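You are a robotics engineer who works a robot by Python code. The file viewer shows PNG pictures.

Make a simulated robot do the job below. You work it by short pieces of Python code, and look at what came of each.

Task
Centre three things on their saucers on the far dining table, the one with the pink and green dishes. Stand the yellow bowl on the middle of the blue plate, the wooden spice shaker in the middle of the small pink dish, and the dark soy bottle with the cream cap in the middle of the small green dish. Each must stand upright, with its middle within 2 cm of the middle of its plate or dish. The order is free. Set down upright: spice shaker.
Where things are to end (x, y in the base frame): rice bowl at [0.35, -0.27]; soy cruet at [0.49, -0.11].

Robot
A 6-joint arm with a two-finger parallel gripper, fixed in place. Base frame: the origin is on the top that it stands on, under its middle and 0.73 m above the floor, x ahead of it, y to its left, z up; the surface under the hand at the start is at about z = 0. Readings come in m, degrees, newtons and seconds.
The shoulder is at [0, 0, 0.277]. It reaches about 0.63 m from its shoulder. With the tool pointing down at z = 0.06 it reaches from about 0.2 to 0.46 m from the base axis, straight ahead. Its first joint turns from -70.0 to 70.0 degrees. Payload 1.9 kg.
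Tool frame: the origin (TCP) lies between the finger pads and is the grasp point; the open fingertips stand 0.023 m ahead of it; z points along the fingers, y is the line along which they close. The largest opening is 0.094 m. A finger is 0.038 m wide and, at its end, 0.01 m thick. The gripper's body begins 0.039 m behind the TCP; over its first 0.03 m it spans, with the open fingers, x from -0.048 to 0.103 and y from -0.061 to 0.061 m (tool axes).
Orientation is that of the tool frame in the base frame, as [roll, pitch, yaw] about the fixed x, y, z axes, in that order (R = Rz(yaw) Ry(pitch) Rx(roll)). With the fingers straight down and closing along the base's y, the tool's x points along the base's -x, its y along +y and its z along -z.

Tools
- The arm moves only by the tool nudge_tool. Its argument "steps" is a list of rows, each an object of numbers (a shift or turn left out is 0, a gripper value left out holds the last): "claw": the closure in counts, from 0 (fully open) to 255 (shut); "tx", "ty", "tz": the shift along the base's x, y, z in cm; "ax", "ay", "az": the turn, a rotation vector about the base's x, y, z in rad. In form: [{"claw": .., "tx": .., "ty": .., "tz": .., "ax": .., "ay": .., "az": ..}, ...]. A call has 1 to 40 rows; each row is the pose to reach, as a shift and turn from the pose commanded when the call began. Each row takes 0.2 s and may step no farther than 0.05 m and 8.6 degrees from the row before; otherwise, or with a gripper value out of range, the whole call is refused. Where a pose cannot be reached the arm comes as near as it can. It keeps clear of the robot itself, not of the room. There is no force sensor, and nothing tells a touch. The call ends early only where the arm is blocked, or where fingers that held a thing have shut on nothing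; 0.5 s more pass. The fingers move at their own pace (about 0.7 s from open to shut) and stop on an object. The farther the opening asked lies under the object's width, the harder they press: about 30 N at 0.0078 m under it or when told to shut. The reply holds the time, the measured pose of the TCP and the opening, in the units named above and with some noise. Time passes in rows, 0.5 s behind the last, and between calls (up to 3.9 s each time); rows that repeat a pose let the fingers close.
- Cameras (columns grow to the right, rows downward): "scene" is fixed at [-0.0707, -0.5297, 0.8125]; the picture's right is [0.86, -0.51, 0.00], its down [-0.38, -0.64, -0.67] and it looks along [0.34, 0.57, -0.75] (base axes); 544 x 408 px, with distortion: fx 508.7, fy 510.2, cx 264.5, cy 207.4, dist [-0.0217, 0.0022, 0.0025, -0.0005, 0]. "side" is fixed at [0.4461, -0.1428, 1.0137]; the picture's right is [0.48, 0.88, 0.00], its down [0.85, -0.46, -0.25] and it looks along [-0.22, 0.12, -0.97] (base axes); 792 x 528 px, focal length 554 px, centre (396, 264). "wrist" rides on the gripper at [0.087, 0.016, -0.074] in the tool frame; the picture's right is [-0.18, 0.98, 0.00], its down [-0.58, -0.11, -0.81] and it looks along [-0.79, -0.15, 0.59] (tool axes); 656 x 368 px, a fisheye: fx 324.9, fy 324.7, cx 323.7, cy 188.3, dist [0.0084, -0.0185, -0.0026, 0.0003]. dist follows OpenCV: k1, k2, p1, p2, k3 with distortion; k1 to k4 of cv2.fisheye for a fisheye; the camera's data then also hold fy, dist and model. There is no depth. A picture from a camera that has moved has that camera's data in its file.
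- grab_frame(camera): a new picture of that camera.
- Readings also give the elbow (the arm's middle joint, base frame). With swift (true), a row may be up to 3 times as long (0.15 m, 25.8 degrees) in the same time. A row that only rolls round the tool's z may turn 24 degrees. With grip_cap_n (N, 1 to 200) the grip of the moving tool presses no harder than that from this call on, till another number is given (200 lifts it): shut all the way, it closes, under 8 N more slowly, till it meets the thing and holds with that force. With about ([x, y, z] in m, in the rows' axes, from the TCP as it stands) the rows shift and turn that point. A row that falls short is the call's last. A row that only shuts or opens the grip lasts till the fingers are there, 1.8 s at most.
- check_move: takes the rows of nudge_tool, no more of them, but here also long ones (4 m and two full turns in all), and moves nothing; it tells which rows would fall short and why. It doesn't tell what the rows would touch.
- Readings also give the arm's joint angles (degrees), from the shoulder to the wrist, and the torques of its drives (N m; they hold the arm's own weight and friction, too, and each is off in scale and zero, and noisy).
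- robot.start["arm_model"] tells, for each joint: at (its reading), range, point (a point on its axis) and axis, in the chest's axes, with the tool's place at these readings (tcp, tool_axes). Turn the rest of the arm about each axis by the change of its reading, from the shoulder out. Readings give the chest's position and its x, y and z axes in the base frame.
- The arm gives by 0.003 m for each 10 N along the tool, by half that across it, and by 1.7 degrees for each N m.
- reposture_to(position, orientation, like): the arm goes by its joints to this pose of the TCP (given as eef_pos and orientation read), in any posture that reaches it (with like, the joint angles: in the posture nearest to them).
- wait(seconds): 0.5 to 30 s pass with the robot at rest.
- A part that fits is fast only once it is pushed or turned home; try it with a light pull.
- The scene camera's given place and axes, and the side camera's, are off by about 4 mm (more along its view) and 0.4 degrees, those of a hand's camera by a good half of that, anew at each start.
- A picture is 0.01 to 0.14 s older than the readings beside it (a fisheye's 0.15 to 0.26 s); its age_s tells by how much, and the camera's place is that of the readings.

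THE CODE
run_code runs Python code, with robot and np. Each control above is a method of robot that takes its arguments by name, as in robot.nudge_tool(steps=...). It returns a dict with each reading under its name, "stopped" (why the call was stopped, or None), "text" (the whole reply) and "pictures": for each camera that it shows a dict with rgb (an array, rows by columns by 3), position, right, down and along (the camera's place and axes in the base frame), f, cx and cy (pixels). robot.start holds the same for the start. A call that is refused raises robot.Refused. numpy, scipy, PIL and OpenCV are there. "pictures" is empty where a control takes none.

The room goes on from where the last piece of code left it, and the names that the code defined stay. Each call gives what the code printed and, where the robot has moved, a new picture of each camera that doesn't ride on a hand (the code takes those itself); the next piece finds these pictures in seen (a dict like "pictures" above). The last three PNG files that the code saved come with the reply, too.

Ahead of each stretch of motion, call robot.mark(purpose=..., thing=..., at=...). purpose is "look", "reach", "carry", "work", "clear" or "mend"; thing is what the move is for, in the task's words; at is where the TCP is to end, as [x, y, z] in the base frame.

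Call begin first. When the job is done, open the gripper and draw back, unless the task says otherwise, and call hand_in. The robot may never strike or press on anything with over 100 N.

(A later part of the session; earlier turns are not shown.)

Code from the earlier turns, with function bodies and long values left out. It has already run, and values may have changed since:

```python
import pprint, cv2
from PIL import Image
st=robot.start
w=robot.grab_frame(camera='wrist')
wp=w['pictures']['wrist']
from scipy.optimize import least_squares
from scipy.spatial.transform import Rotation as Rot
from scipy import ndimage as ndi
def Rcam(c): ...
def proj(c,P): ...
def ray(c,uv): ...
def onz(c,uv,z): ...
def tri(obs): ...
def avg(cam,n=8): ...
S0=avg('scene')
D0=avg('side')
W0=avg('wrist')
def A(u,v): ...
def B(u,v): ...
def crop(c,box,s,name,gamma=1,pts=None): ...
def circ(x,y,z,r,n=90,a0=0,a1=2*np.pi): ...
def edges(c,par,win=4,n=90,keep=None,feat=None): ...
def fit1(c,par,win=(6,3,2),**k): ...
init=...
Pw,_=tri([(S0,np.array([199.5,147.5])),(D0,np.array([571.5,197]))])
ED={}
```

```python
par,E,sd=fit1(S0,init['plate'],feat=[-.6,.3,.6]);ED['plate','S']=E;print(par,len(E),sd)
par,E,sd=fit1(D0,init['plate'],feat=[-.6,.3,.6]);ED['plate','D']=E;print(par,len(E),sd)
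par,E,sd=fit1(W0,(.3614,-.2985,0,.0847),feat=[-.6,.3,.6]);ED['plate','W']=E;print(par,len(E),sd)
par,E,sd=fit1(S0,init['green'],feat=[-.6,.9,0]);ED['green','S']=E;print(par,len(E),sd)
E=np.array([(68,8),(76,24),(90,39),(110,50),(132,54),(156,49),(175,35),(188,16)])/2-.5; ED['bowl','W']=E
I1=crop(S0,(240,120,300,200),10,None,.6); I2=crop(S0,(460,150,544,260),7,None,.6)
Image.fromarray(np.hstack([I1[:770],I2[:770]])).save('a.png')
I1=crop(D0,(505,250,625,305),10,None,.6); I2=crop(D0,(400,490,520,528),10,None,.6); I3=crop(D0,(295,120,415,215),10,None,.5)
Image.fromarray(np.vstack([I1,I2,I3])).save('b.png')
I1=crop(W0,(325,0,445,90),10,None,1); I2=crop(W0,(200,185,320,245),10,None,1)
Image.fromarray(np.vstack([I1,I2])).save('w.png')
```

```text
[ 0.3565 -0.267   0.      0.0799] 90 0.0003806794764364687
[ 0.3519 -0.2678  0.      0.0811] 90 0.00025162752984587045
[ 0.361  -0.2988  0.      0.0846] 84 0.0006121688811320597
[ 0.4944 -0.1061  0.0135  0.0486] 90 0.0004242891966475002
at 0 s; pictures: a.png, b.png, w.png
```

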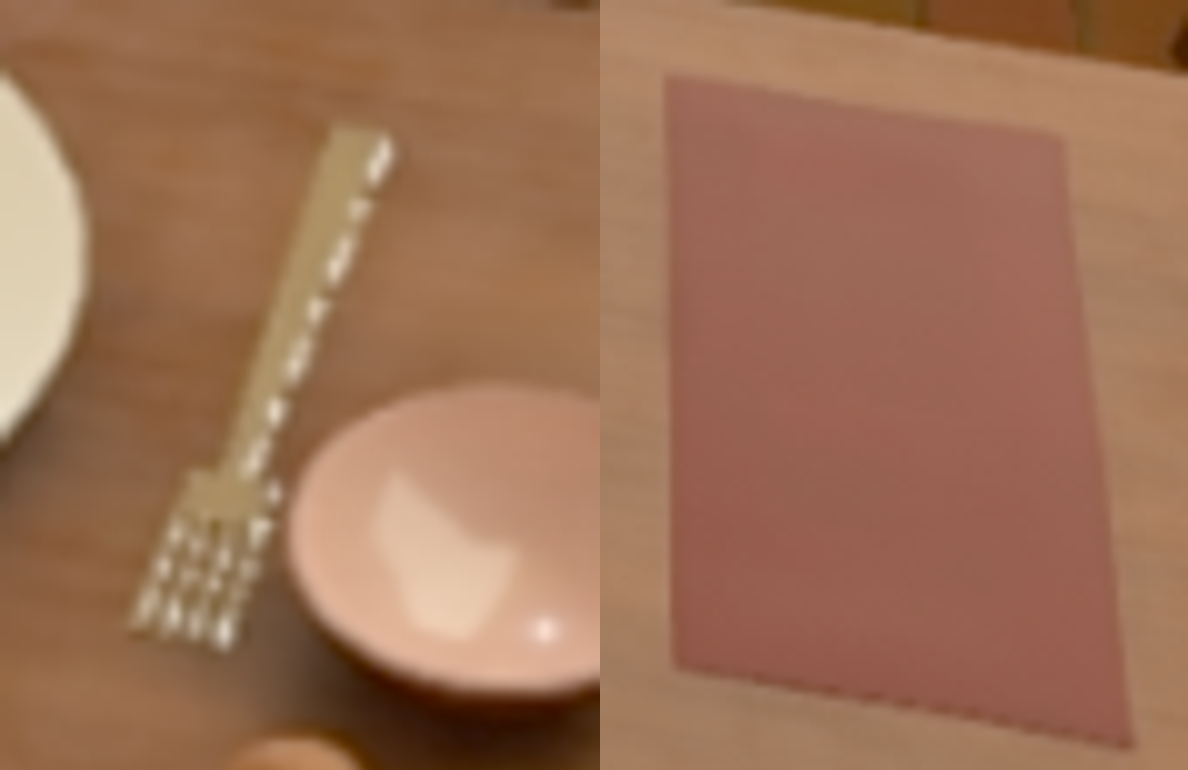

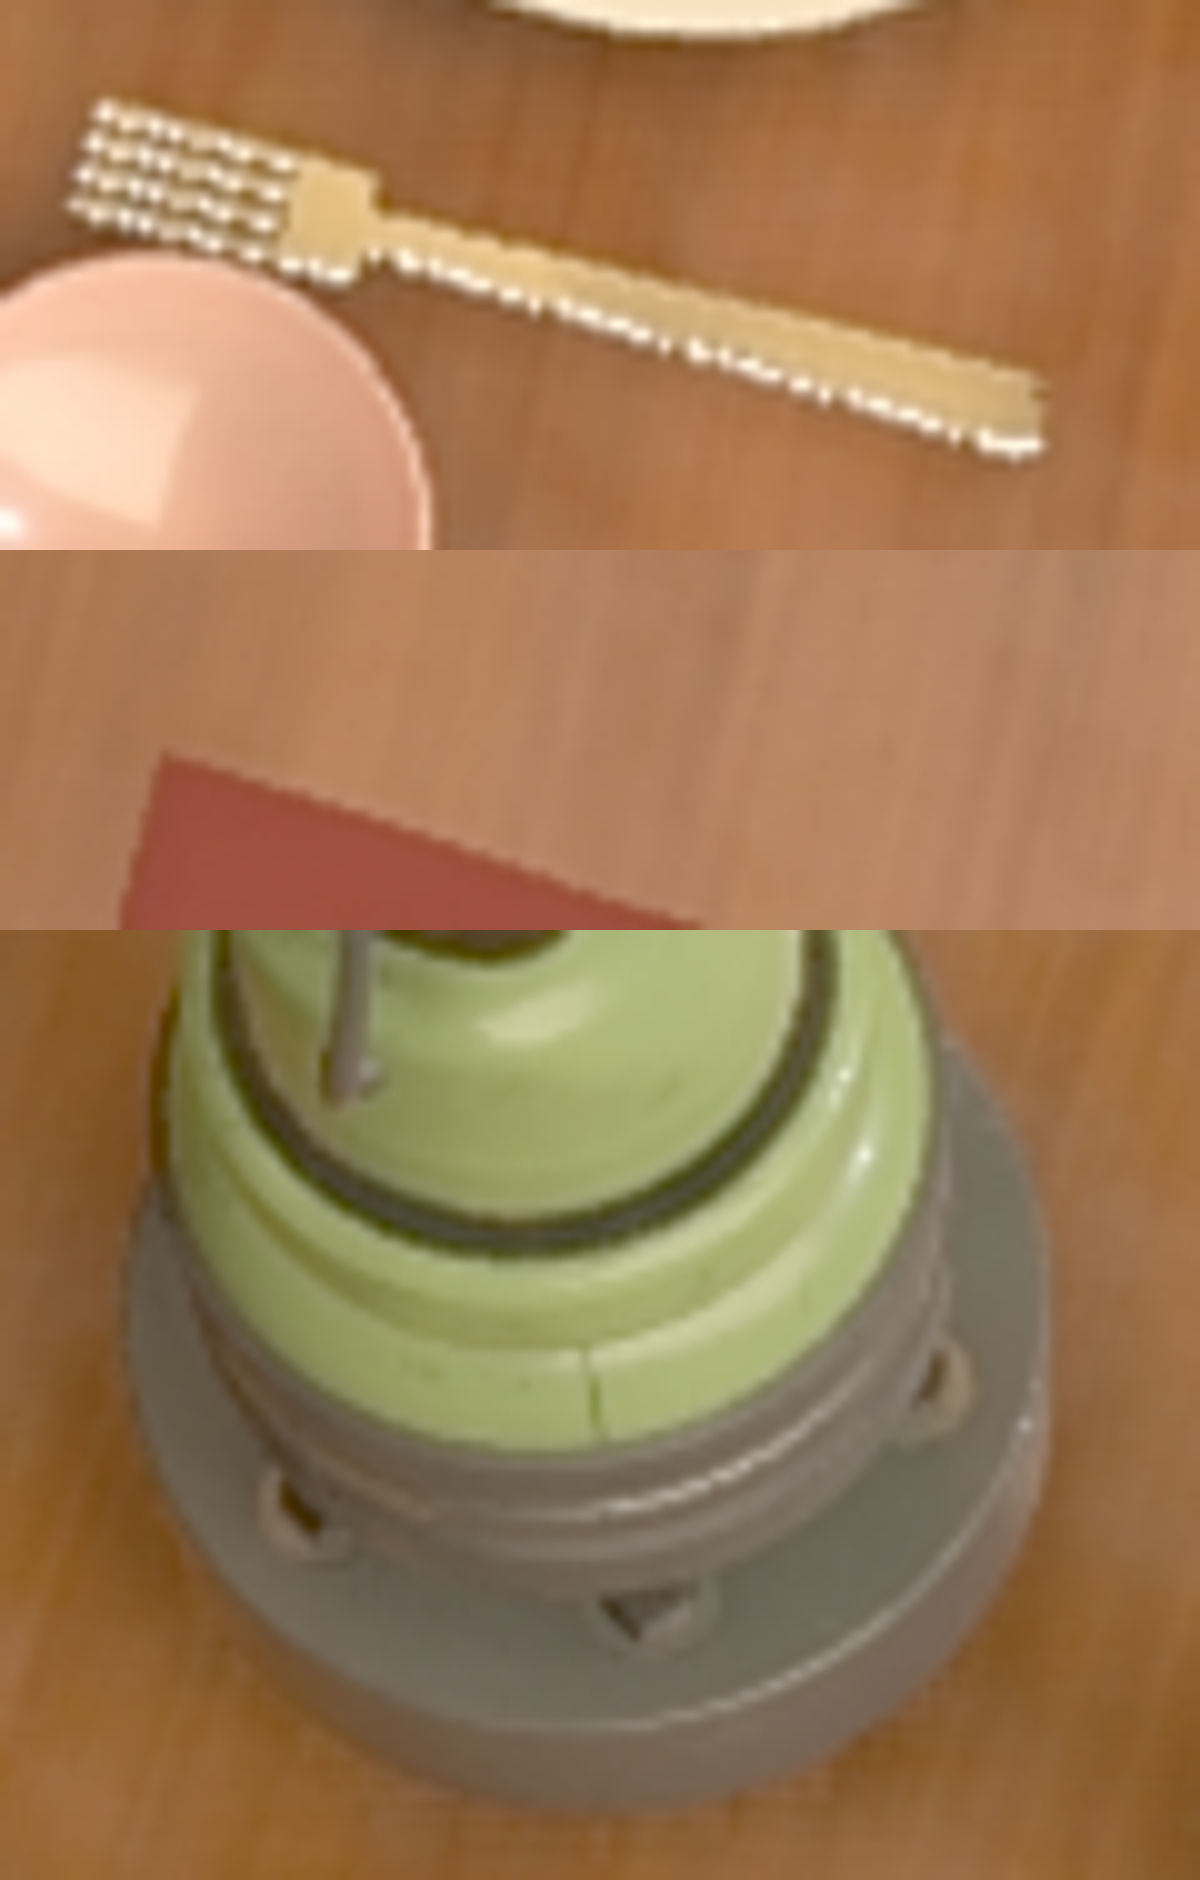

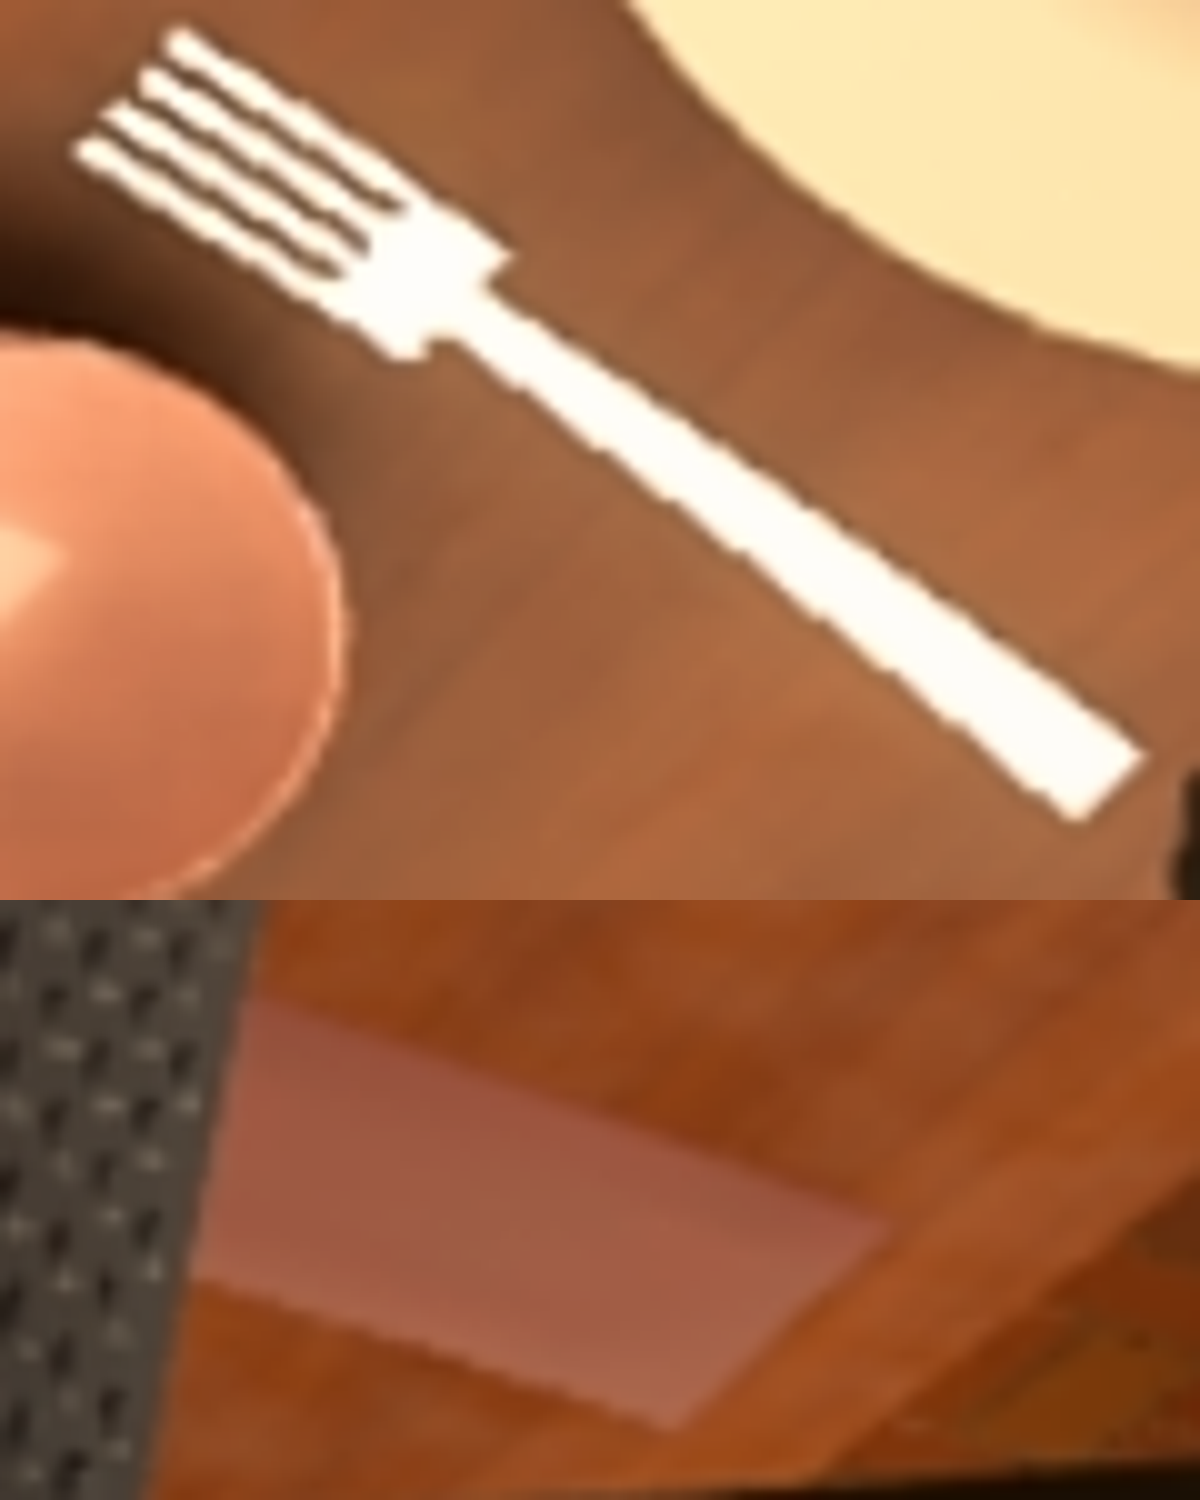

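```python
def px(x0,y0,s,u,v): return np.array([x0+u/s-.5,y0+v/s-.5])
PT={ # name: (z prior, sigma, obs)
'forkend':(.003,.0015,{'S':px(240,120,10,365,128),'D':px(505,250,10,1040,417),'W':px(325,0,10,1108,787)}),
'forktip':(.003,.002,{'S':px(240,120,10,180,638),'D':px(505,250,10,83,157),'W':px(325,0,10,125,90)}),
'forkneck':(.003,.002,{'S':px(240,120,10,238,476),'D':px(505,250,10,368,230),'W':px(325,0,10,461,309)}),
'mat1':(.001,.001,{'S':px(460,150,7,73,664),'D':px(400,490,10,163,202)}),
'mat2':(.001,.001,{'S':px(460,150,7,66,73),'W':px(200,185,10,895,325)}),
'mat3':(.001,.001,{'S':px(460,150,7,463,135),'W':px(200,185,10,677,533)}),
'shtop':(.07,.05,{'S':px(185,150,10,843,490),'D':px(405,180,8,424,696),'W':np.array([468,49])/2-.5}),
'cap':(.09,.05,{'S':px(185,150,10,266,574),'D':px(405,180,8,248,181)}),
'spout':(.09,.05,{'S':px(185,150,10,265,438),'D':px(405,180,8,405,176)}),
}
ED['basetop','D']=np.array([px(295,120,10,u,v-930) for u,v in [(127,1310),(150,1440),(230,1570),(400,1690),(580,1727),(760,1690),(900,1605),(1025,1425),(1045,1290),(1010,1130)]])
ED['basebot','D']=np.array([px(295,120,10,u,v-930) for u,v in [(300,1700),(450,1785),(610,1812),(780,1780),(920,1690)]])
ED['basetop','S']=np.array([(294,900),(310,955),(360,998),(430,1009),(500,992),(560,950),(593,885),(585,830)])/3-.5
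ED['basebot','S']=np.array([(350,1025),(400,1044),(450,1045),(510,1027),(570,978)])/3-.5
CAM={'S':S0,'D':D0,'W':W0}
def adj(c,d):
    c2=dict(c); R=Rcam(c); c2['position']=c['position']+d[:3]@R
    R2=Rot.from_rotvec(d[3:]).as_matrix()@R
    c2['right'],c2['down'],c2['along']=R2; return c2
CN=['bowl','plate','green','pink','white']
def bundle(verbose=True):
    PN=list(PT)
    x0=np.r_[np.zeros(18),np.concatenate([init[n] for n in CN]),.04,.085,np.concatenate([tri([(CAM[k],v) for k,v in PT[n][2].items()])[0] for n in PN])]
    def un(x):
        d={k:x[6*i:6*i+6] for i,k in enumerate('SDW')}
        C={n:x[18+4*i:22+4*i] for i,n in enumerate(CN)}; o=18+4*len(CN)
        C['basetop']=np.array([0,0,x[o],x[o+1]]);C['basebot']=np.array([0,0,0,x[o+1]])
        P={n:x[o+2+3*i:o+5+3*i] for i,n in enumerate(PN)}
        return d,C,P
    def res(x,pr=False):
        d,C,P=un(x); cams={k:adj(c,d[k[0]]) for k,c in CAM.items()}; r=[]
        for k in 'SDW':
            s=.6 if k=='W' else 1
            r.append(d[k]/(s*np.array([.003,.003,.006,.005,.005,.005])))
        for (n,k),E in ED.items():
            if n not in C: continue
            p=C[n]; Q=onz(cams[k],E,p[2]); v=Q[:,:2]-p[:2]; L=np.linalg.norm(v,axis=1)
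            e=(L-p[3])/np.linalg.norm(Q-cams[k]['position'],axis=1)*cams[k]['f']
            r.append(e/(.5 if n.startswith('base') else .3)*min(1,np.sqrt(8/len(E))))
            if pr: print(n,k,e.mean().round(2),e.std().round(2),end='; ')
        for n in PN:
            r.append([(P[n][2]-PT[n][0])/PT[n][1]])
            for k,uv in PT[n][2].items():
                e=proj(cams[k],P[n])[0]-uv; r.append(e/.4)
                if pr: print(n,k,e.round(2),end='; ')
        return np.concatenate(r)
    s=least_squares(res,x0,x_scale=.001,loss='soft_l1',f_scale=2)
    d,C,P=un(s.x); sd=np.sqrt(np.diag(np.linalg.inv(s.jac.T@s.jac))); d_,C_,P_=un(sd)
    if verbose:
        res(s.x,True);print()
        print(d)
        for n in C: print(n,C[n],C_[n])
        for n in P: print(n,P[n],P_[n])
    return d,C,P
dc,C,P=bundle()
```

```text
bowl S 0.05 0.19; bowl D -0.05 0.17; bowl W -0.0 0.24; plate S -0.31 0.2; plate D 0.22 0.15; plate W 0.08 0.25; green S 0.09 0.21; green D -0.08 0.13; pink S 0.06 0.15; pink D 0.02 0.13; pink W -0.05 0.26; white S -0.08 0.15; white D 0.04 0.2; white W 0.02 0.18; basetop D -0.27 0.21; basebot D 0.27 0.41; basetop S 0.15 0.55; basebot S 0.19 0.71; forkend S [-0.05  0.15]; forkend D [-0.1   0.12]; forkend W [0.16 0.03]; forktip S [-0.1   0.14]; forktip D [ 0.22 -0.13]; forktip W [-0.13  0.11]; forkneck S [-0.11 -0.06]; forkneck D [-0.05  0.12]; forkneck W [ 0.02 -0.01]; mat1 S [-0.03  0.06]; mat1 D [0.03 0.03]; mat2 S [0.02 0.41]; mat2 W [0.26 0.1 ]; mat3 S [-0.02  0.06]; mat3 W [0.03 0.07]; shtop S [-0.03  0.01]; shtop D [-0.13 -0.03]; shtop W [0.07 0.05]; cap S [0.11 0.06]; cap D [ 0.03 -0.11]; spout S [0.27 0.12]; spout D [ 0.07 -0.25]; 
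{'S': array([-0.0002, -0.0024, -0.0082, -0.0011, -0.0016, -0.0009]), 'D': array([-0.0024,  0.0003, -0.003 ,  0.0006,  0.0039,  0.0004]), 'W': array([-0.0017, -0.0016,  0.0022, -0.0008, -0.005 , -0.003 ])}
bowl [ 0.1503 -0.1404  0.0597  0.0622] [0.0007 0.0007 0.0009 0.0003]
plate [ 0.3518 -0.2726  0.0162  0.0797] [0.0014 0.0013 0.0009 0.0003]
green [ 0.4897 -0.1127  0.028   0.0481] [0.0017 0.0013 0.0009 0.0002]
pink [0.3909 0.1378 0.0278 0.0481] [0.0014 0.0011 0.0008 0.0002]
white [0.2609 0.3326 0.0199 0.1149] [0.0013 0.0015 0.001  0.0004]
basetop [0.     0.     0.0434 0.0878] [0.     0.     0.0011 0.0004]
basebot [0.     0.     0.     0.0878] [0.     0.     0.     0.0004]
forkend [0.4519 0.2969 0.0036] [0.0018 0.0017 0.0011]
forktip [0.3239 0.1679 0.0024] [0.0013 0.0012 0.0011]
forkneck [0.3619 0.2066 0.0031] [0.0014 0.0013 0.0011]
mat1 [ 0.6108 -0.2009  0.0011] [0.0022 0.0017 0.0009]
mat2 [ 0.7946 -0.0192  0.0015] [0.0031 0.0021 0.0009]
mat3 [ 0.8893 -0.1074  0.001 ] [0.0034 0.0023 0.0009]
shtop [0.288  0.059  0.0734] [0.0011 0.0009 0.0011]
cap [0.1714 0.0795 0.0947] [0.0009 0.001  0.0016]
spout [0.1871 0.1104 0.0957] [0.0009 0.0011 0.0016]
at 0 s; pictures: none, as the robot has not moved
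```

```python
S=adj(S0,dc['S']);D=adj(D0,dc['D']);W=adj(W0,dc['W'])
sh=P['shtop'][:2]; so=P['cap'][:2]
shp=[(0,.015),(.022,.0225),(.047,.011),(.062,.0155),(.0725,.014)]
sop=[(0,.028),(.058,.028),(.076,.0195),(.094,.0195)]
pts=[circ(*sh,z,r,40) for z,r in shp]+[circ(*so,z,r,50) for z,r in sop]+[circ(*C['pink']),circ(*C['pink'][:2],0,.025)]
crop(S,(185,150,325,260),10,'a.png',.5,pts);crop(D,(405,180,505,300),12,'b.png',.5,pts);
crop(W,(200,0,380,110),8,'w.png',.8,pts);
```

```text
at 0 s; pictures: a.png, b.png, w.png
```

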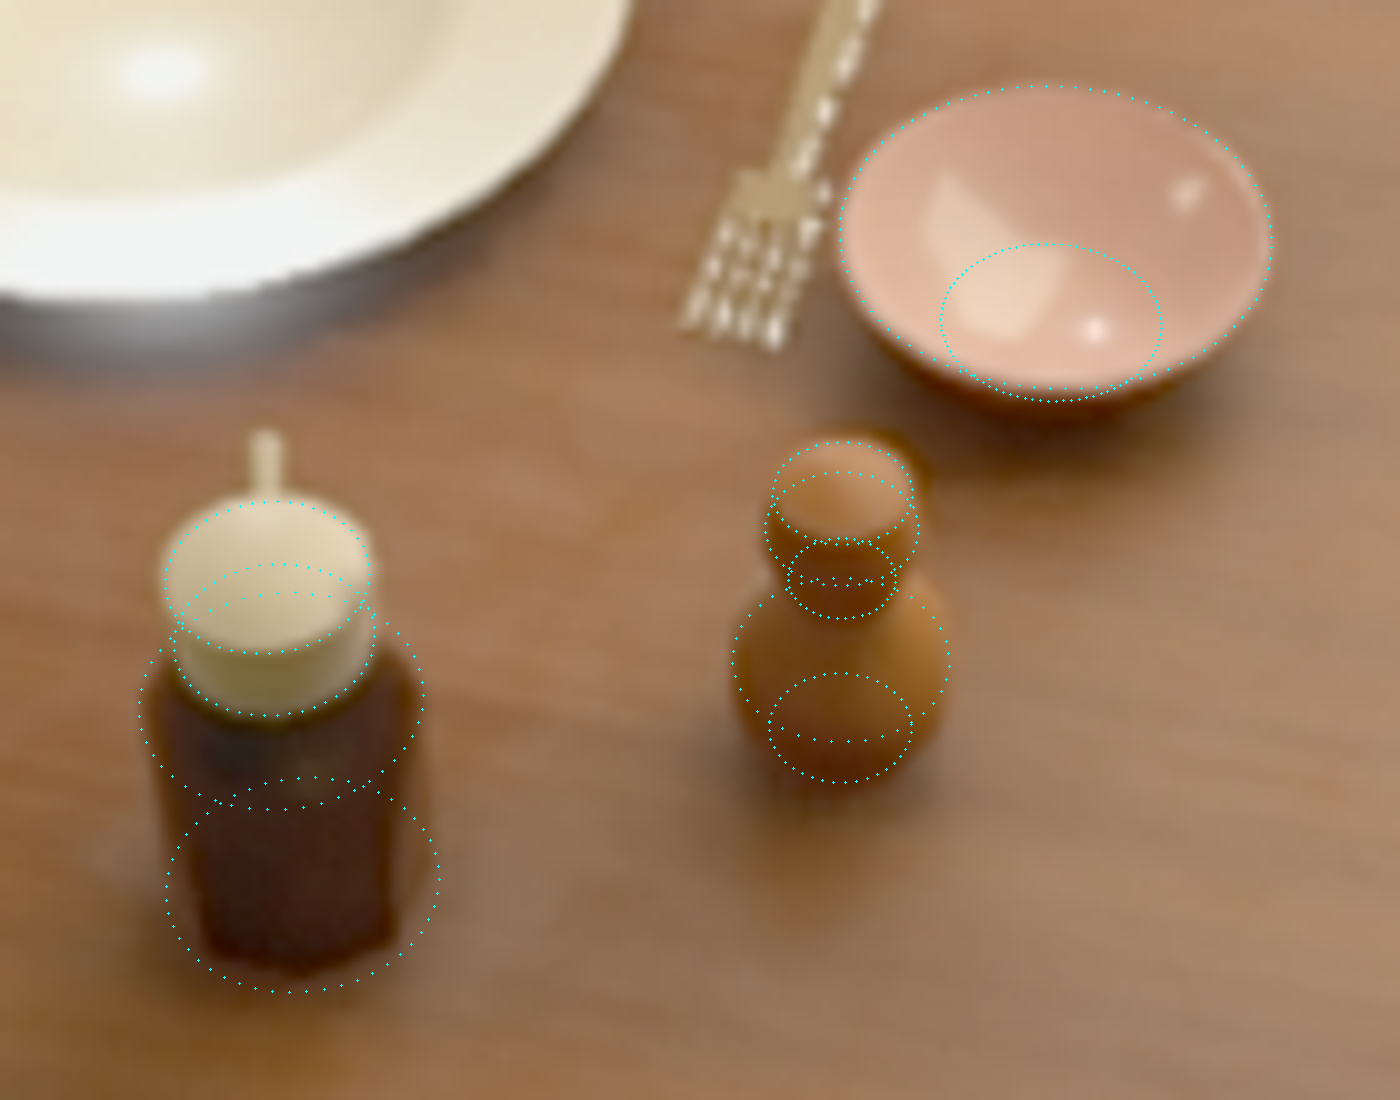

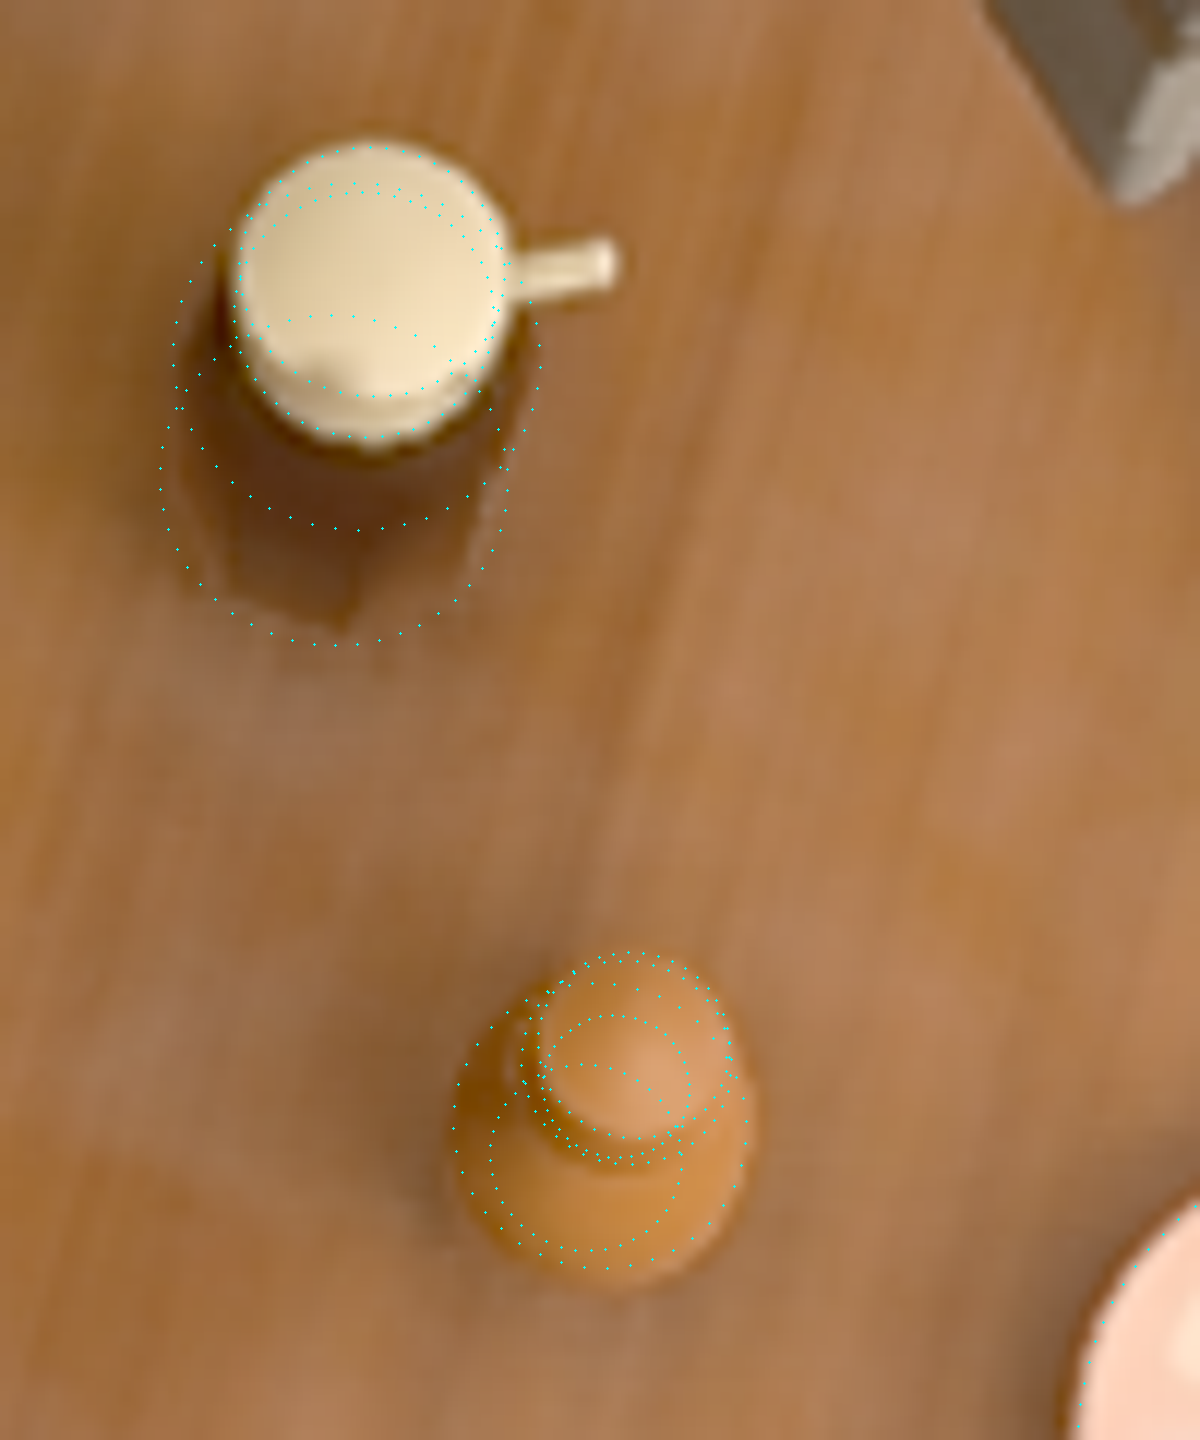

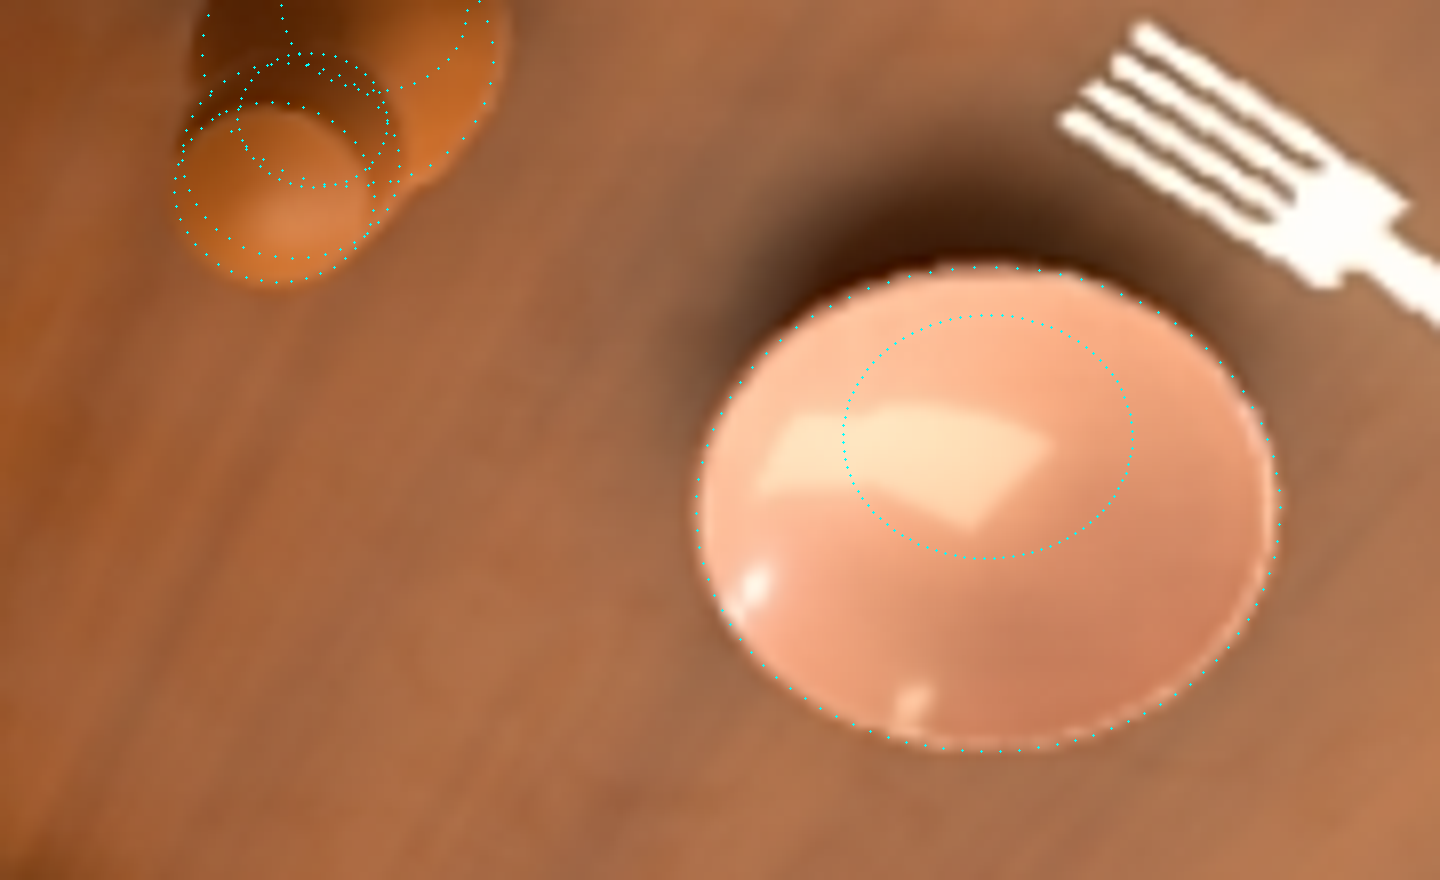

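```python
R0=np.diag([-1.,1,-1])
def Rz(a): return Rot.from_euler('z',a,degrees=True).as_matrix()
def ori(psi,tilt=0,side=0):
    # heading psi; tilt: fingers lean toward the heading; side: fingers lean toward the heading's left
    return Rz(psi)@Rot.from_euler('y',-tilt,degrees=True).as_matrix()@Rot.from_euler('x',side,degrees=True).as_matrix()@R0
cmd={'p':np.array([.2490,.1634,.3280]),'R':R0.copy(),'c':0}
def row(p,R,c=None,base=None):
    base=base or cmd
    a=Rot.from_matrix(R@base['R'].T).as_rotvec(); t=(np.array(p)-base['p'])*100
    r=dict(tx=float(t[0]),ty=float(t[1]),tz=float(t[2]),ax=float(a[0]),ay=float(a[1]),az=float(a[2]))
    if c is not None: r['claw']=int(round(c))
    return r
def claw(w): return 255*(1-w/.094)
bw=C['bowl'][:2]; pl=C['plate'][:2]; gr=C['green'][:2]; pk=C['pink'][:2]
def u2(a): return np.array([np.cos(np.radians(a)),np.sin(np.radians(a))])
plan=[([*sh,.13],ori(37)),([*sh,.068],ori(37)),([*sh,.12],ori(37)),([*pk,.12],ori(37)),([*pk,.076],ori(37)),([*pk,.16],ori(37)),
([*(so-.025*u2(-94.5)),.15],ori(-94.5,20)),([*so,.076],ori(-94.5,20)),([*so,.15],ori(-94.5,20)),([*gr,.15],ori(-20,20)),([*gr,.085],ori(-20,20)),([*(gr-.03*u2(-20)),.17],ori(-20,20)),
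([*(bw+.07*u2(50)),.11],ori(-40,0,-18)),([*(bw+.058*u2(50)),.055],ori(-40,0,-18)),([*(bw+.058*u2(50)),.11],ori(-40,0,-18)),([*(pl+.058*u2(65)),.11],ori(-25,0,-18)),([*(pl+.058*u2(65)),.06],ori(-25,0,-18))]
r=robot.check_move(steps=[row(p,R) for p,R in plan]); print(r['text'])
for i in range(4): print(robot.grab_frame(camera='wrist')['pictures']['wrist']['position'])
print(ori(-40,0,-18)[:,2],ori(-20,20)[:,2])
def poly(xy,z,r,n,a0): 
    V=circ(*xy,z,r,n,np.radians(a0),np.radians(a0)+2*np.pi); return np.concatenate([np.linspace(V[i],V[(i+1)%n],6) for i in range(n)])
pts=[poly(so,0,.0275,8,63),poly(so,.06,.0275,8,63)]
Image.fromarray(np.hstack([crop(S,(190,188,238,255),14,None,.4),crop(S,(190,188,238,255),14,None,.4,pts)])).save('a.png')
Image.fromarray(np.hstack([crop(D,(412,186,460,240),14,None,.6),crop(D,(412,186,460,240),14,None,.6,pts)])).save('b.png')
```

```text
would fall short: row 8 (row 8: joint 6 at its end (1 is at the shoulder); short by 0.007 m and 0.0 degrees; another posture of the arm reaches the last pose)
[0.1619 0.1811 0.4018]
[0.1619 0.1811 0.4018]
[0.1619 0.1811 0.4018]
[0.1619 0.1811 0.4018]
[-0.1986 -0.2367 -0.9511] [ 0.3214 -0.117  -0.9397]
at 0 s; pictures: scene, side, a.png, b.png
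```

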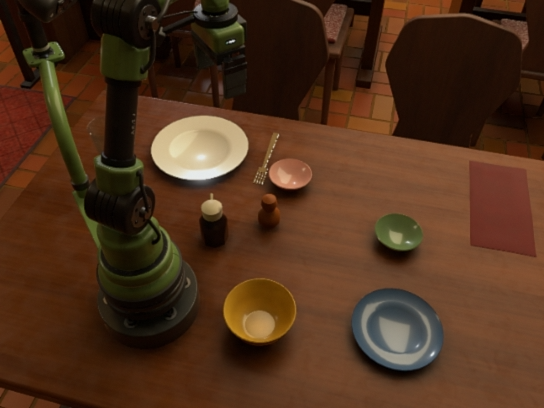

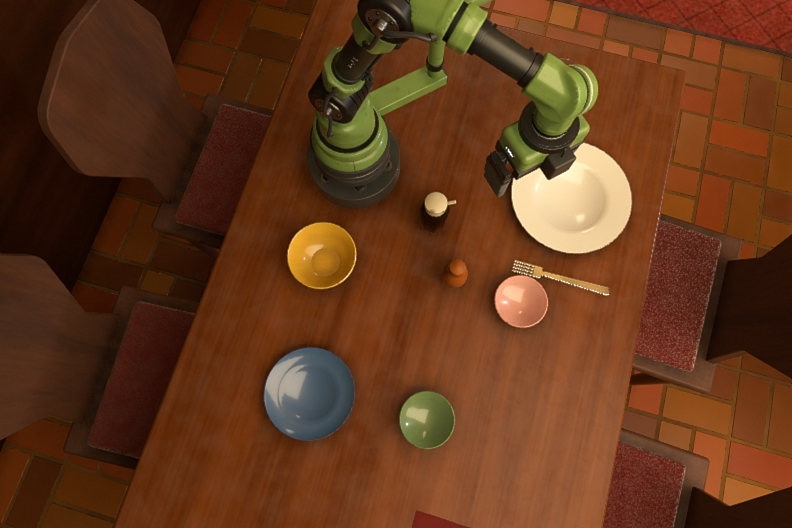

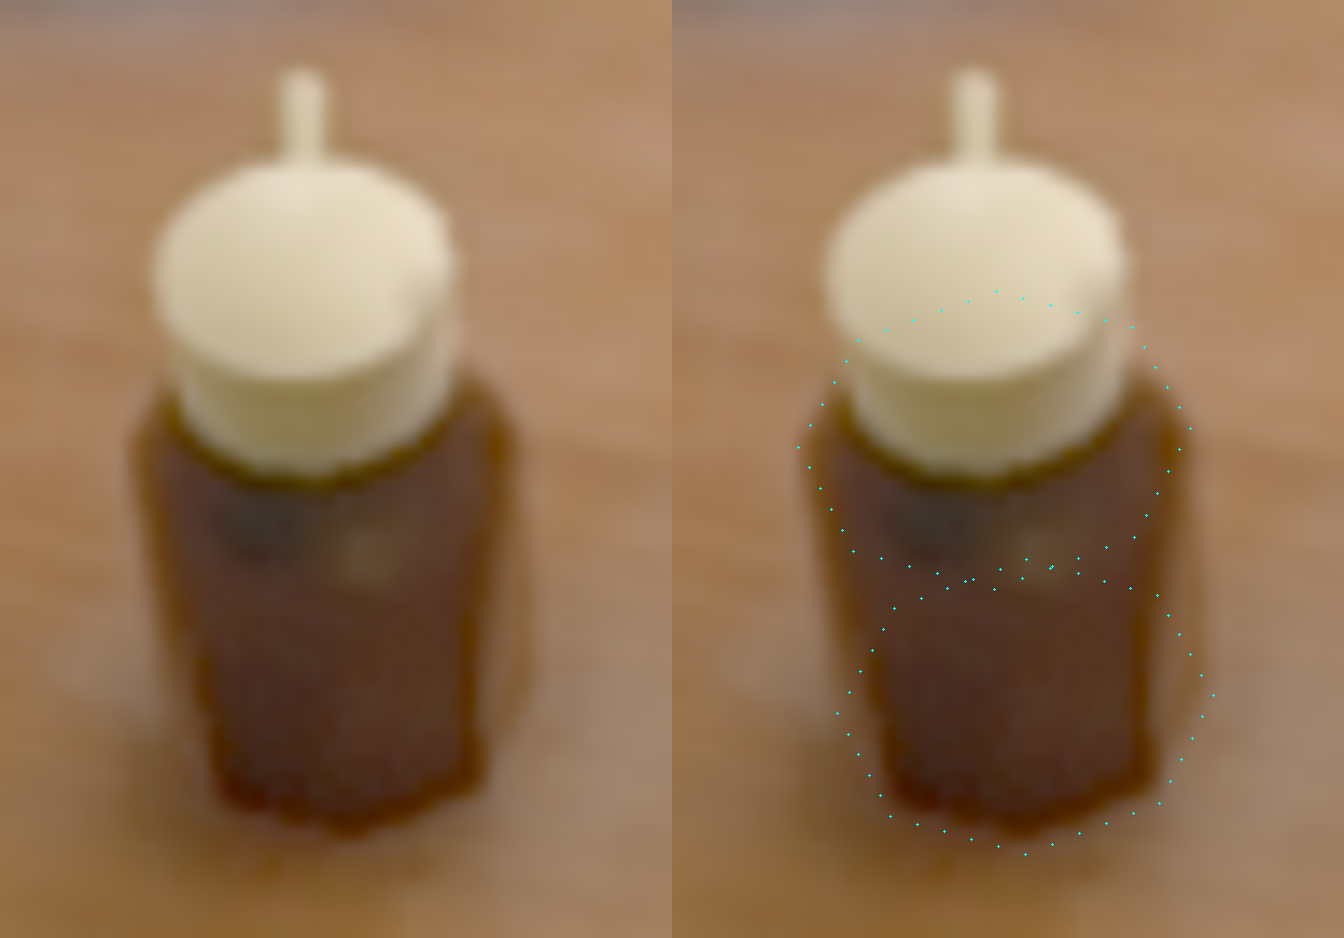

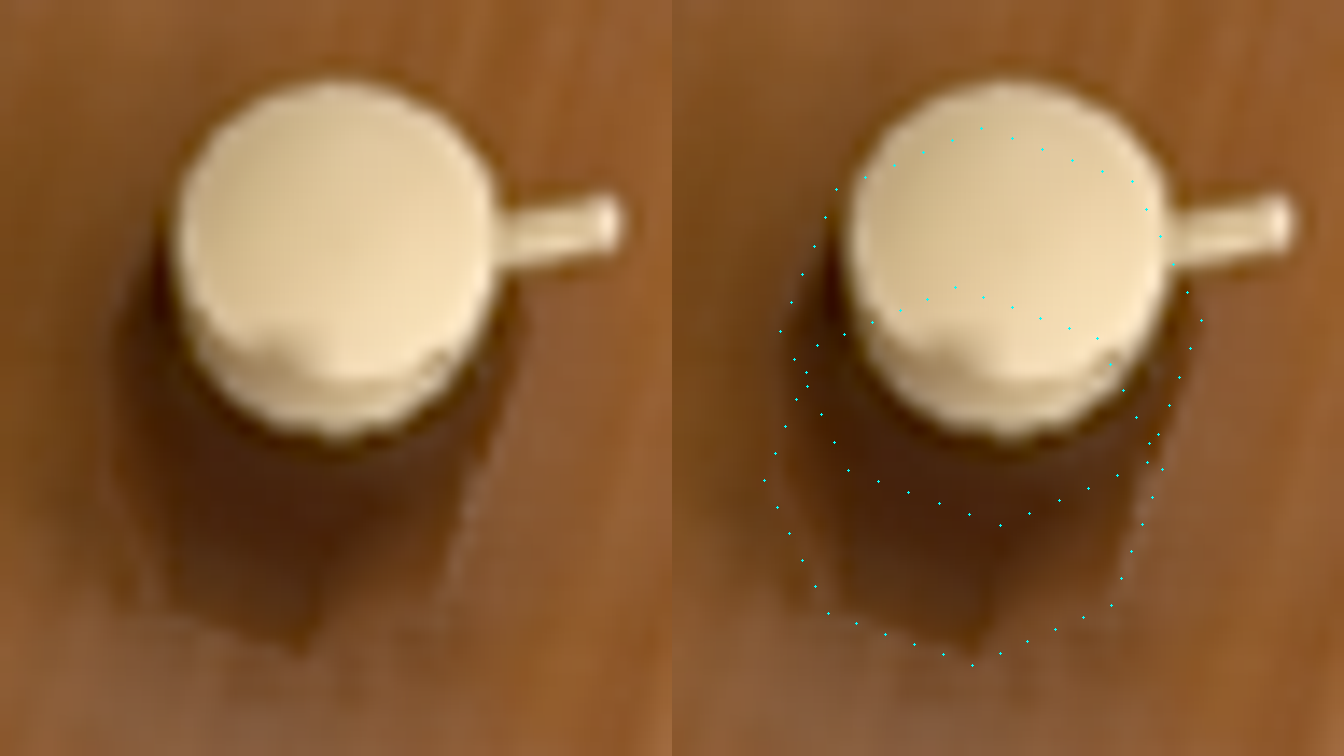

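```python
am=st['arm_model']; q_at=np.array(am['at']); AX=np.array(am['axis']); PO=np.array(am['point']); RG=np.array(am['range']); JI=[0,1,3,4,5,6]
CH=np.array([0,0,.277])
def fk(q,full=False):
    R=np.eye(3);t=np.zeros(3);pts=[];axs=[]
    for j,i in enumerate(JI):
        a=AX[i]/np.linalg.norm(AX[i]); pts.append(R@PO[i]+t+CH); axs.append(R@a)
        Ri=Rot.from_rotvec(a*np.radians(q[j]-q_at[i])).as_matrix()
        t=R@(PO[i]-Ri@PO[i])+t; R=R@Ri
    p=R@np.array(am['tcp'])+t+CH; Rt=R@np.array(am['tool_axes']).T
    return (p,Rt,np.array(pts),np.array(axs)) if full else (p,Rt)
def ik(p,R,q0):
    def f(q):
        a,b=fk(q); return np.r_[(a-p)*5,Rot.from_matrix(b@R.T).as_rotvec()]
    s=least_squares(f,q0,method='lm'); return s.x,np.abs(s.fun).max()
def track(plan,q,p0,Ra,n=6):
    for p,R in plan:
        p=np.array(p); rv=Rot.from_matrix(R@Ra.T).as_rotvec()
        for s in np.linspace(0,1,n+1)[1:]:
            q,e=ik(p0+(p-p0)*s,Rot.from_rotvec(rv*s).as_matrix()@Ra,q)
        print(p.round(3),q.round(0),round(e,4)); p0,Ra=p,R
    return q
track(plan,q_at[JI],cmd['p'],cmd['R']);print(RG[JI].T)
for psi in (-94.5,-72,-49.5,-4.5,40.5,85.5,108,130.5):
    for t in (0,17,20,24):
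        q=np.array([-25,30,130,-15,40,-20.])
        for s in np.linspace(0,1,6): q,e=ik(np.array([*so,.078]),ori(25+(psi-25)*s,t*s),q)
        print(psi,t,q.round(0),round(e,4))
```

```text
[0.288 0.059 0.13 ] [-12.  38. 114.  -8.  32. -34.] 0.0
[0.288 0.059 0.068] [-12.  50. 113.  -5.  19. -30.] 0.0
[0.288 0.059 0.12 ] [-12.  40. 114.  -8.  30. -33.] 0.0
[0.391 0.138 0.12 ] [-19.  60.  65. -17.  64. -35.] 0.0
[0.391 0.138 0.076] [-19.  66.  65. -15.  57. -33.] 0.0
[0.391 0.138 0.16 ] [-19.  55.  64. -20.  72. -37.] 0.0
[0.173 0.104 0.15 ] [-42.  30. 130. -34.  43. 146.] 0.0
[0.171 0.079 0.076] [-38.  47. 135. -57.  22. 178.] 0.0
[0.171 0.079 0.15 ] [-38.  28. 136. -37.  39. 147.] 0.0
[ 0.49  -0.113  0.15 ] [ 12.  68.  42. -19.  59.  -6.] 0.0
[ 0.49  -0.113  0.085] [ 12.  76.  42. -17.  49.  -2.] 0.0
[ 0.462 -0.102  0.17 ] [ 11.  56.  63. -17.  49.  -2.] 0.0
[ 0.195 -0.087  0.11 ] [ 12.  38. 133. -50.  27.  63.] 0.0
[ 0.188 -0.096  0.055] [ 14.  52. 132. -81.  19.  97.] 0.0
[ 0.188 -0.096  0.11 ] [ 14.  38. 135. -53.  26.  65.] 0.0
[ 0.376 -0.22   0.11 ] [ 24.  68.  53. -41.  72.  -8.] 0.0
[ 0.376 -0.22   0.06 ] [ 24.  76.  50. -40.  67.  -4.] 0.0
[[ -68.  -84.    2. -164. -164. -172.]
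 [  68.  118.  147.  164.  164.  172.]]
-94.5 0 [-25.  43. 145.   2.  -9. 122.] 0.0
-94.5 17 [-36.  45. 137. 130. -18.  10.] 0.0
-94.5 20 [-38.  46. 135. 135. -22.   8.] 0.0
-94.5 24 [-40.  48. 133. 141. -28.   7.] 0.0
-72 0 [-25.  43. 145.   2.  -9.  99.] 0.0
-72 17 [-39.  45. 141.  93. -18.  28.] 0.0
-72 20 [-41.  46. 140. 101. -21.  24.] 0.0
-72 24 [-44.  47. 139. 109. -25.  21.] 0.0
-49.5 0 [-25.  43. 145.   2.  -9.  77.] 0.0
-49.5 17 [-40.  45. 147.  61. -24.  42.] 0.0
-49.5 20 [-42.  46. 146.  67. -27.  41.] 0.0
-49.5 24 [-46.  48. 146.  74. -30.  40.] 0.0
-4.5 0 [-25.  43. 145.   2.  -9.  32.] 0.0
-4.5 17 [-34.  47. 156.  29. -44.  35.] 0.0
-4.5 20 [-36.  49. 157.  32. -51.  39.] 0.0
-4.5 24 [-39.  52. 159.  37. -60.  43.] 0.0
40.5 0 [-25.  43. 145.   2.  -9. -13.] 0.0
40.5 17 [-20.  48. 157.   4. -49.  -1.] 0.0
40.5 20 [-18.  50. 159.   5. -57.   1.] 0.0
40.5 24 [-16.  54. 162.   7. -68.   3.] 0.0
85.5 0 [-25.  43. 145.   2.  -9. -58.] 0.0
85.5 17 [-10.  46. 150. -33. -30. -29.] 0.0
85.5 20 [ -8.  47. 150. -36. -33. -28.] 0.0
85.5 24 [ -4.  48. 150. -39. -37. -27.] 0.0
108 0 [-25.  43. 145.   2.  -9. -81.] 0.0
108 17 [-10.  45. 145. -62. -21. -27.] 0.0
108 20 [ -8.  46. 144. -67. -24. -23.] 0.0
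108 24 [ -4.  47. 143. -73. -27. -19.] 0.0
130.5 0 [ -25.   43.  145.    2.   -9. -103.] 0.0
130.5 17 [-12.  45. 140. -99. -18. -11.] 0.0
130.5 20 [ -10.   46.  138. -105.  -21.   -6.] 0.0
130.5 24 [  -7.   47.  136. -109.  -26.   -1.] 0.0
at 0 s; pictures: none, as the robot has not moved
```

```python
def ikpos(p,R):
    best=None
    for j4 in (-90,-45,0,45,90):
      for j6 in (-120,0,120):
        q,e=ik(np.array(p),R,np.array([-np.degrees(np.arctan2(p[1],p[0])),45,110,j4,40,j6]))
        q=(q+180)%360-180
        if e<1e-4 and q[4]>0 and abs(q[0])<90 and q[2]>10: return q
for z in (.07,.098):
  for psi in (-139.5,-117,-94.5,-49.5,85.5,130.5,175.5):
    print(z,psi,[ (t,ikpos([*so,z],ori(psi,t)).round(0).tolist()) for t in (20,30,40)])
for psi in (-60,-45,-30,-13,0,20):
    print('green',psi,[(t,None if (q:=ikpos([*gr,.085],ori(psi,t))) is None else q.round(0).tolist()) for t in (20,30,40)])
```

```text
0.07 -139.5 [(20, [-28.0, 49.0, 128.0, -17.0, 26.0, 172.0]), (30, [-30.0, 53.0, 120.0, -20.0, 43.0, 167.0]), (40, [-31.0, 58.0, 111.0, -24.0, 59.0, 162.0])]
0.07 -117 [(20, [-33.0, 49.0, 131.0, -35.0, 24.0, 173.0]), (30, [-36.0, 53.0, 123.0, -34.0, 40.0, 166.0]), (40, [-38.0, 57.0, 115.0, -36.0, 55.0, 161.0])]
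0.07 -94.5 [(20, [-38.0, 48.0, 135.0, -59.0, 21.0, -179.0]), (30, [-42.0, 52.0, 128.0, -52.0, 35.0, 171.0]), (40, [-46.0, 56.0, 122.0, -51.0, 48.0, 165.0])]
0.07 -49.5 [(20, [-42.0, 49.0, 146.0, -130.0, 28.0, -149.0]), (30, [-51.0, 52.0, 144.0, -117.0, 36.0, -157.0]), (40, [-58.0, 57.0, 141.0, -106.0, 44.0, -164.0])]
0.07 85.5 [(20, [-8.0, 49.0, 150.0, 129.0, 35.0, 132.0]), (30, [1.0, 54.0, 149.0, 115.0, 44.0, 129.0]), (40, [10.0, 59.0, 148.0, 100.0, 52.0, 128.0])]
0.07 130.5 [(20, [-10.0, 48.0, 138.0, 70.0, 20.0, 158.0]), (30, [-4.0, 52.0, 133.0, 52.0, 32.0, 165.0]), (40, [1.0, 56.0, 127.0, 40.0, 44.0, 165.0])]
0.07 175.5 [(20, [-18.0, 49.0, 129.0, 15.0, 25.0, 176.0]), (30, [-16.0, 53.0, 121.0, 7.0, 41.0, 173.0]), (40, [-14.0, 58.0, 113.0, 1.0, 57.0, 169.0])]
0.098 -139.5 [(20, [-28.0, 42.0, 129.0, -17.0, 33.0, 168.0]), (30, [-30.0, 47.0, 121.0, -21.0, 49.0, 164.0]), (40, [-31.0, 52.0, 113.0, -25.0, 64.0, 160.0])]
0.098 -117 [(20, [-33.0, 42.0, 132.0, -30.0, 30.0, 165.0]), (30, [-36.0, 46.0, 124.0, -33.0, 45.0, 161.0]), (40, [-38.0, 51.0, 117.0, -36.0, 60.0, 158.0])]
0.098 -94.5 [(20, [-38.0, 41.0, 136.0, -48.0, 26.0, 167.0]), (30, [-42.0, 45.0, 130.0, -48.0, 39.0, 164.0]), (40, [-46.0, 50.0, 124.0, -49.0, 53.0, 160.0])]
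0.098 -49.5 [(20, [-42.0, 40.0, 147.0, -114.0, 24.0, -165.0]), (30, [-51.0, 44.0, 146.0, -106.0, 34.0, -169.0]), (40, [-58.0, 49.0, 143.0, -99.0, 44.0, -172.0])]
0.098 85.5 [(20, [-8.0, 40.0, 151.0, 120.0, 29.0, 145.0]), (30, [1.0, 44.0, 152.0, 108.0, 40.0, 140.0]), (40, [10.0, 50.0, 150.0, 95.0, 49.0, 136.0])]
0.098 130.5 [(20, [-10.0, 40.0, 139.0, 52.0, 23.0, 175.0]), (30, [-4.0, 44.0, 134.0, 43.0, 36.0, 173.0]), (40, [1.0, 49.0, 129.0, 35.0, 48.0, 170.0])]
0.098 175.5 [(20, [-18.0, 42.0, 131.0, 9.0, 31.0, 178.0]), (30, [-16.0, 46.0, 123.0, 4.0, 47.0, 174.0]), (40, [-14.0, 52.0, 115.0, -2.0, 62.0, 169.0])]
green -60 [(20, None), (30, [5.0, 80.0, 37.0, -48.0, 58.0, 57.0]), (40, [3.0, 77.0, 47.0, -65.0, 51.0, 79.0])]
green -45 [(20, [9.0, 81.0, 31.0, -31.0, 62.0, 27.0]), (30, [7.0, 74.0, 51.0, -43.0, 41.0, 51.0]), (40, [5.0, 72.0, 62.0, -71.0, 32.0, 84.0])]
green -30 [(20, [11.0, 77.0, 40.0, -23.0, 52.0, 11.0]), (30, [10.0, 71.0, 58.0, -32.0, 28.0, 34.0]), (40, [8.0, 69.0, 70.0, -80.0, 16.0, 88.0])]
green -13 [(20, [13.0, 76.0, 43.0, -13.0, 48.0, -13.0]), (30, [13.0, 70.0, 61.0, -6.0, 22.0, -5.0]), (40, [13.0, 67.0, 73.0, -174.0, 0.0, 174.0])]
green 0 [(20, [15.0, 76.0, 41.0, -6.0, 51.0, -32.0]), (30, [16.0, 70.0, 60.0, 14.0, 26.0, -39.0]), (40, [16.0, 68.0, 71.0, 77.0, 12.0, -96.0])]
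green 20 [(20, [17.0, 81.0, 30.0, -2.0, 62.0, -61.0]), (30, [19.0, 74.0, 51.0, 22.0, 42.0, -73.0]), (40, [21.0, 72.0, 61.0, 53.0, 33.0, -101.0])]
at 0 s; pictures: none, as the robot has not moved
```

```python
pts=[circ(*C['bowl']),circ(*bw,.008,.026,50),circ(*bw,0,.028,50,np.radians(170),np.radians(310))]+[circ(*bw,z,r,40,np.radians(170),np.radians(310)) for z,r in [(.02,.043),(.035,.052)]]
Image.fromarray(np.hstack([crop(S,(218,270,303,360),9,None,.45),crop(S,(218,270,303,360),9,None,.45,pts)])).save('a.png')
Image.fromarray(np.hstack([crop(D,(280,215,365,300),9,None,1.2),crop(D,(280,215,365,300),9,None,1.2,pts[:2])])).save('b.png')
pts=[circ(*C['plate']),circ(*pl,.006,.048,50)]
Image.fromarray(np.hstack([crop(S,(345,280,450,385),7,None,.7,pts),crop(D,(257,342,362,447),7,None,.8,pts)])).save('w.png')
print(tri([(S,A(518,898)),(D,B(303,410))]))
```

```text
(array([ 0.1495, -0.1401,  0.0057]), [array([0.3, 0.1]), array([ 0.1, -0.3])])
at 0 s; pictures: a.png, b.png, w.png
```

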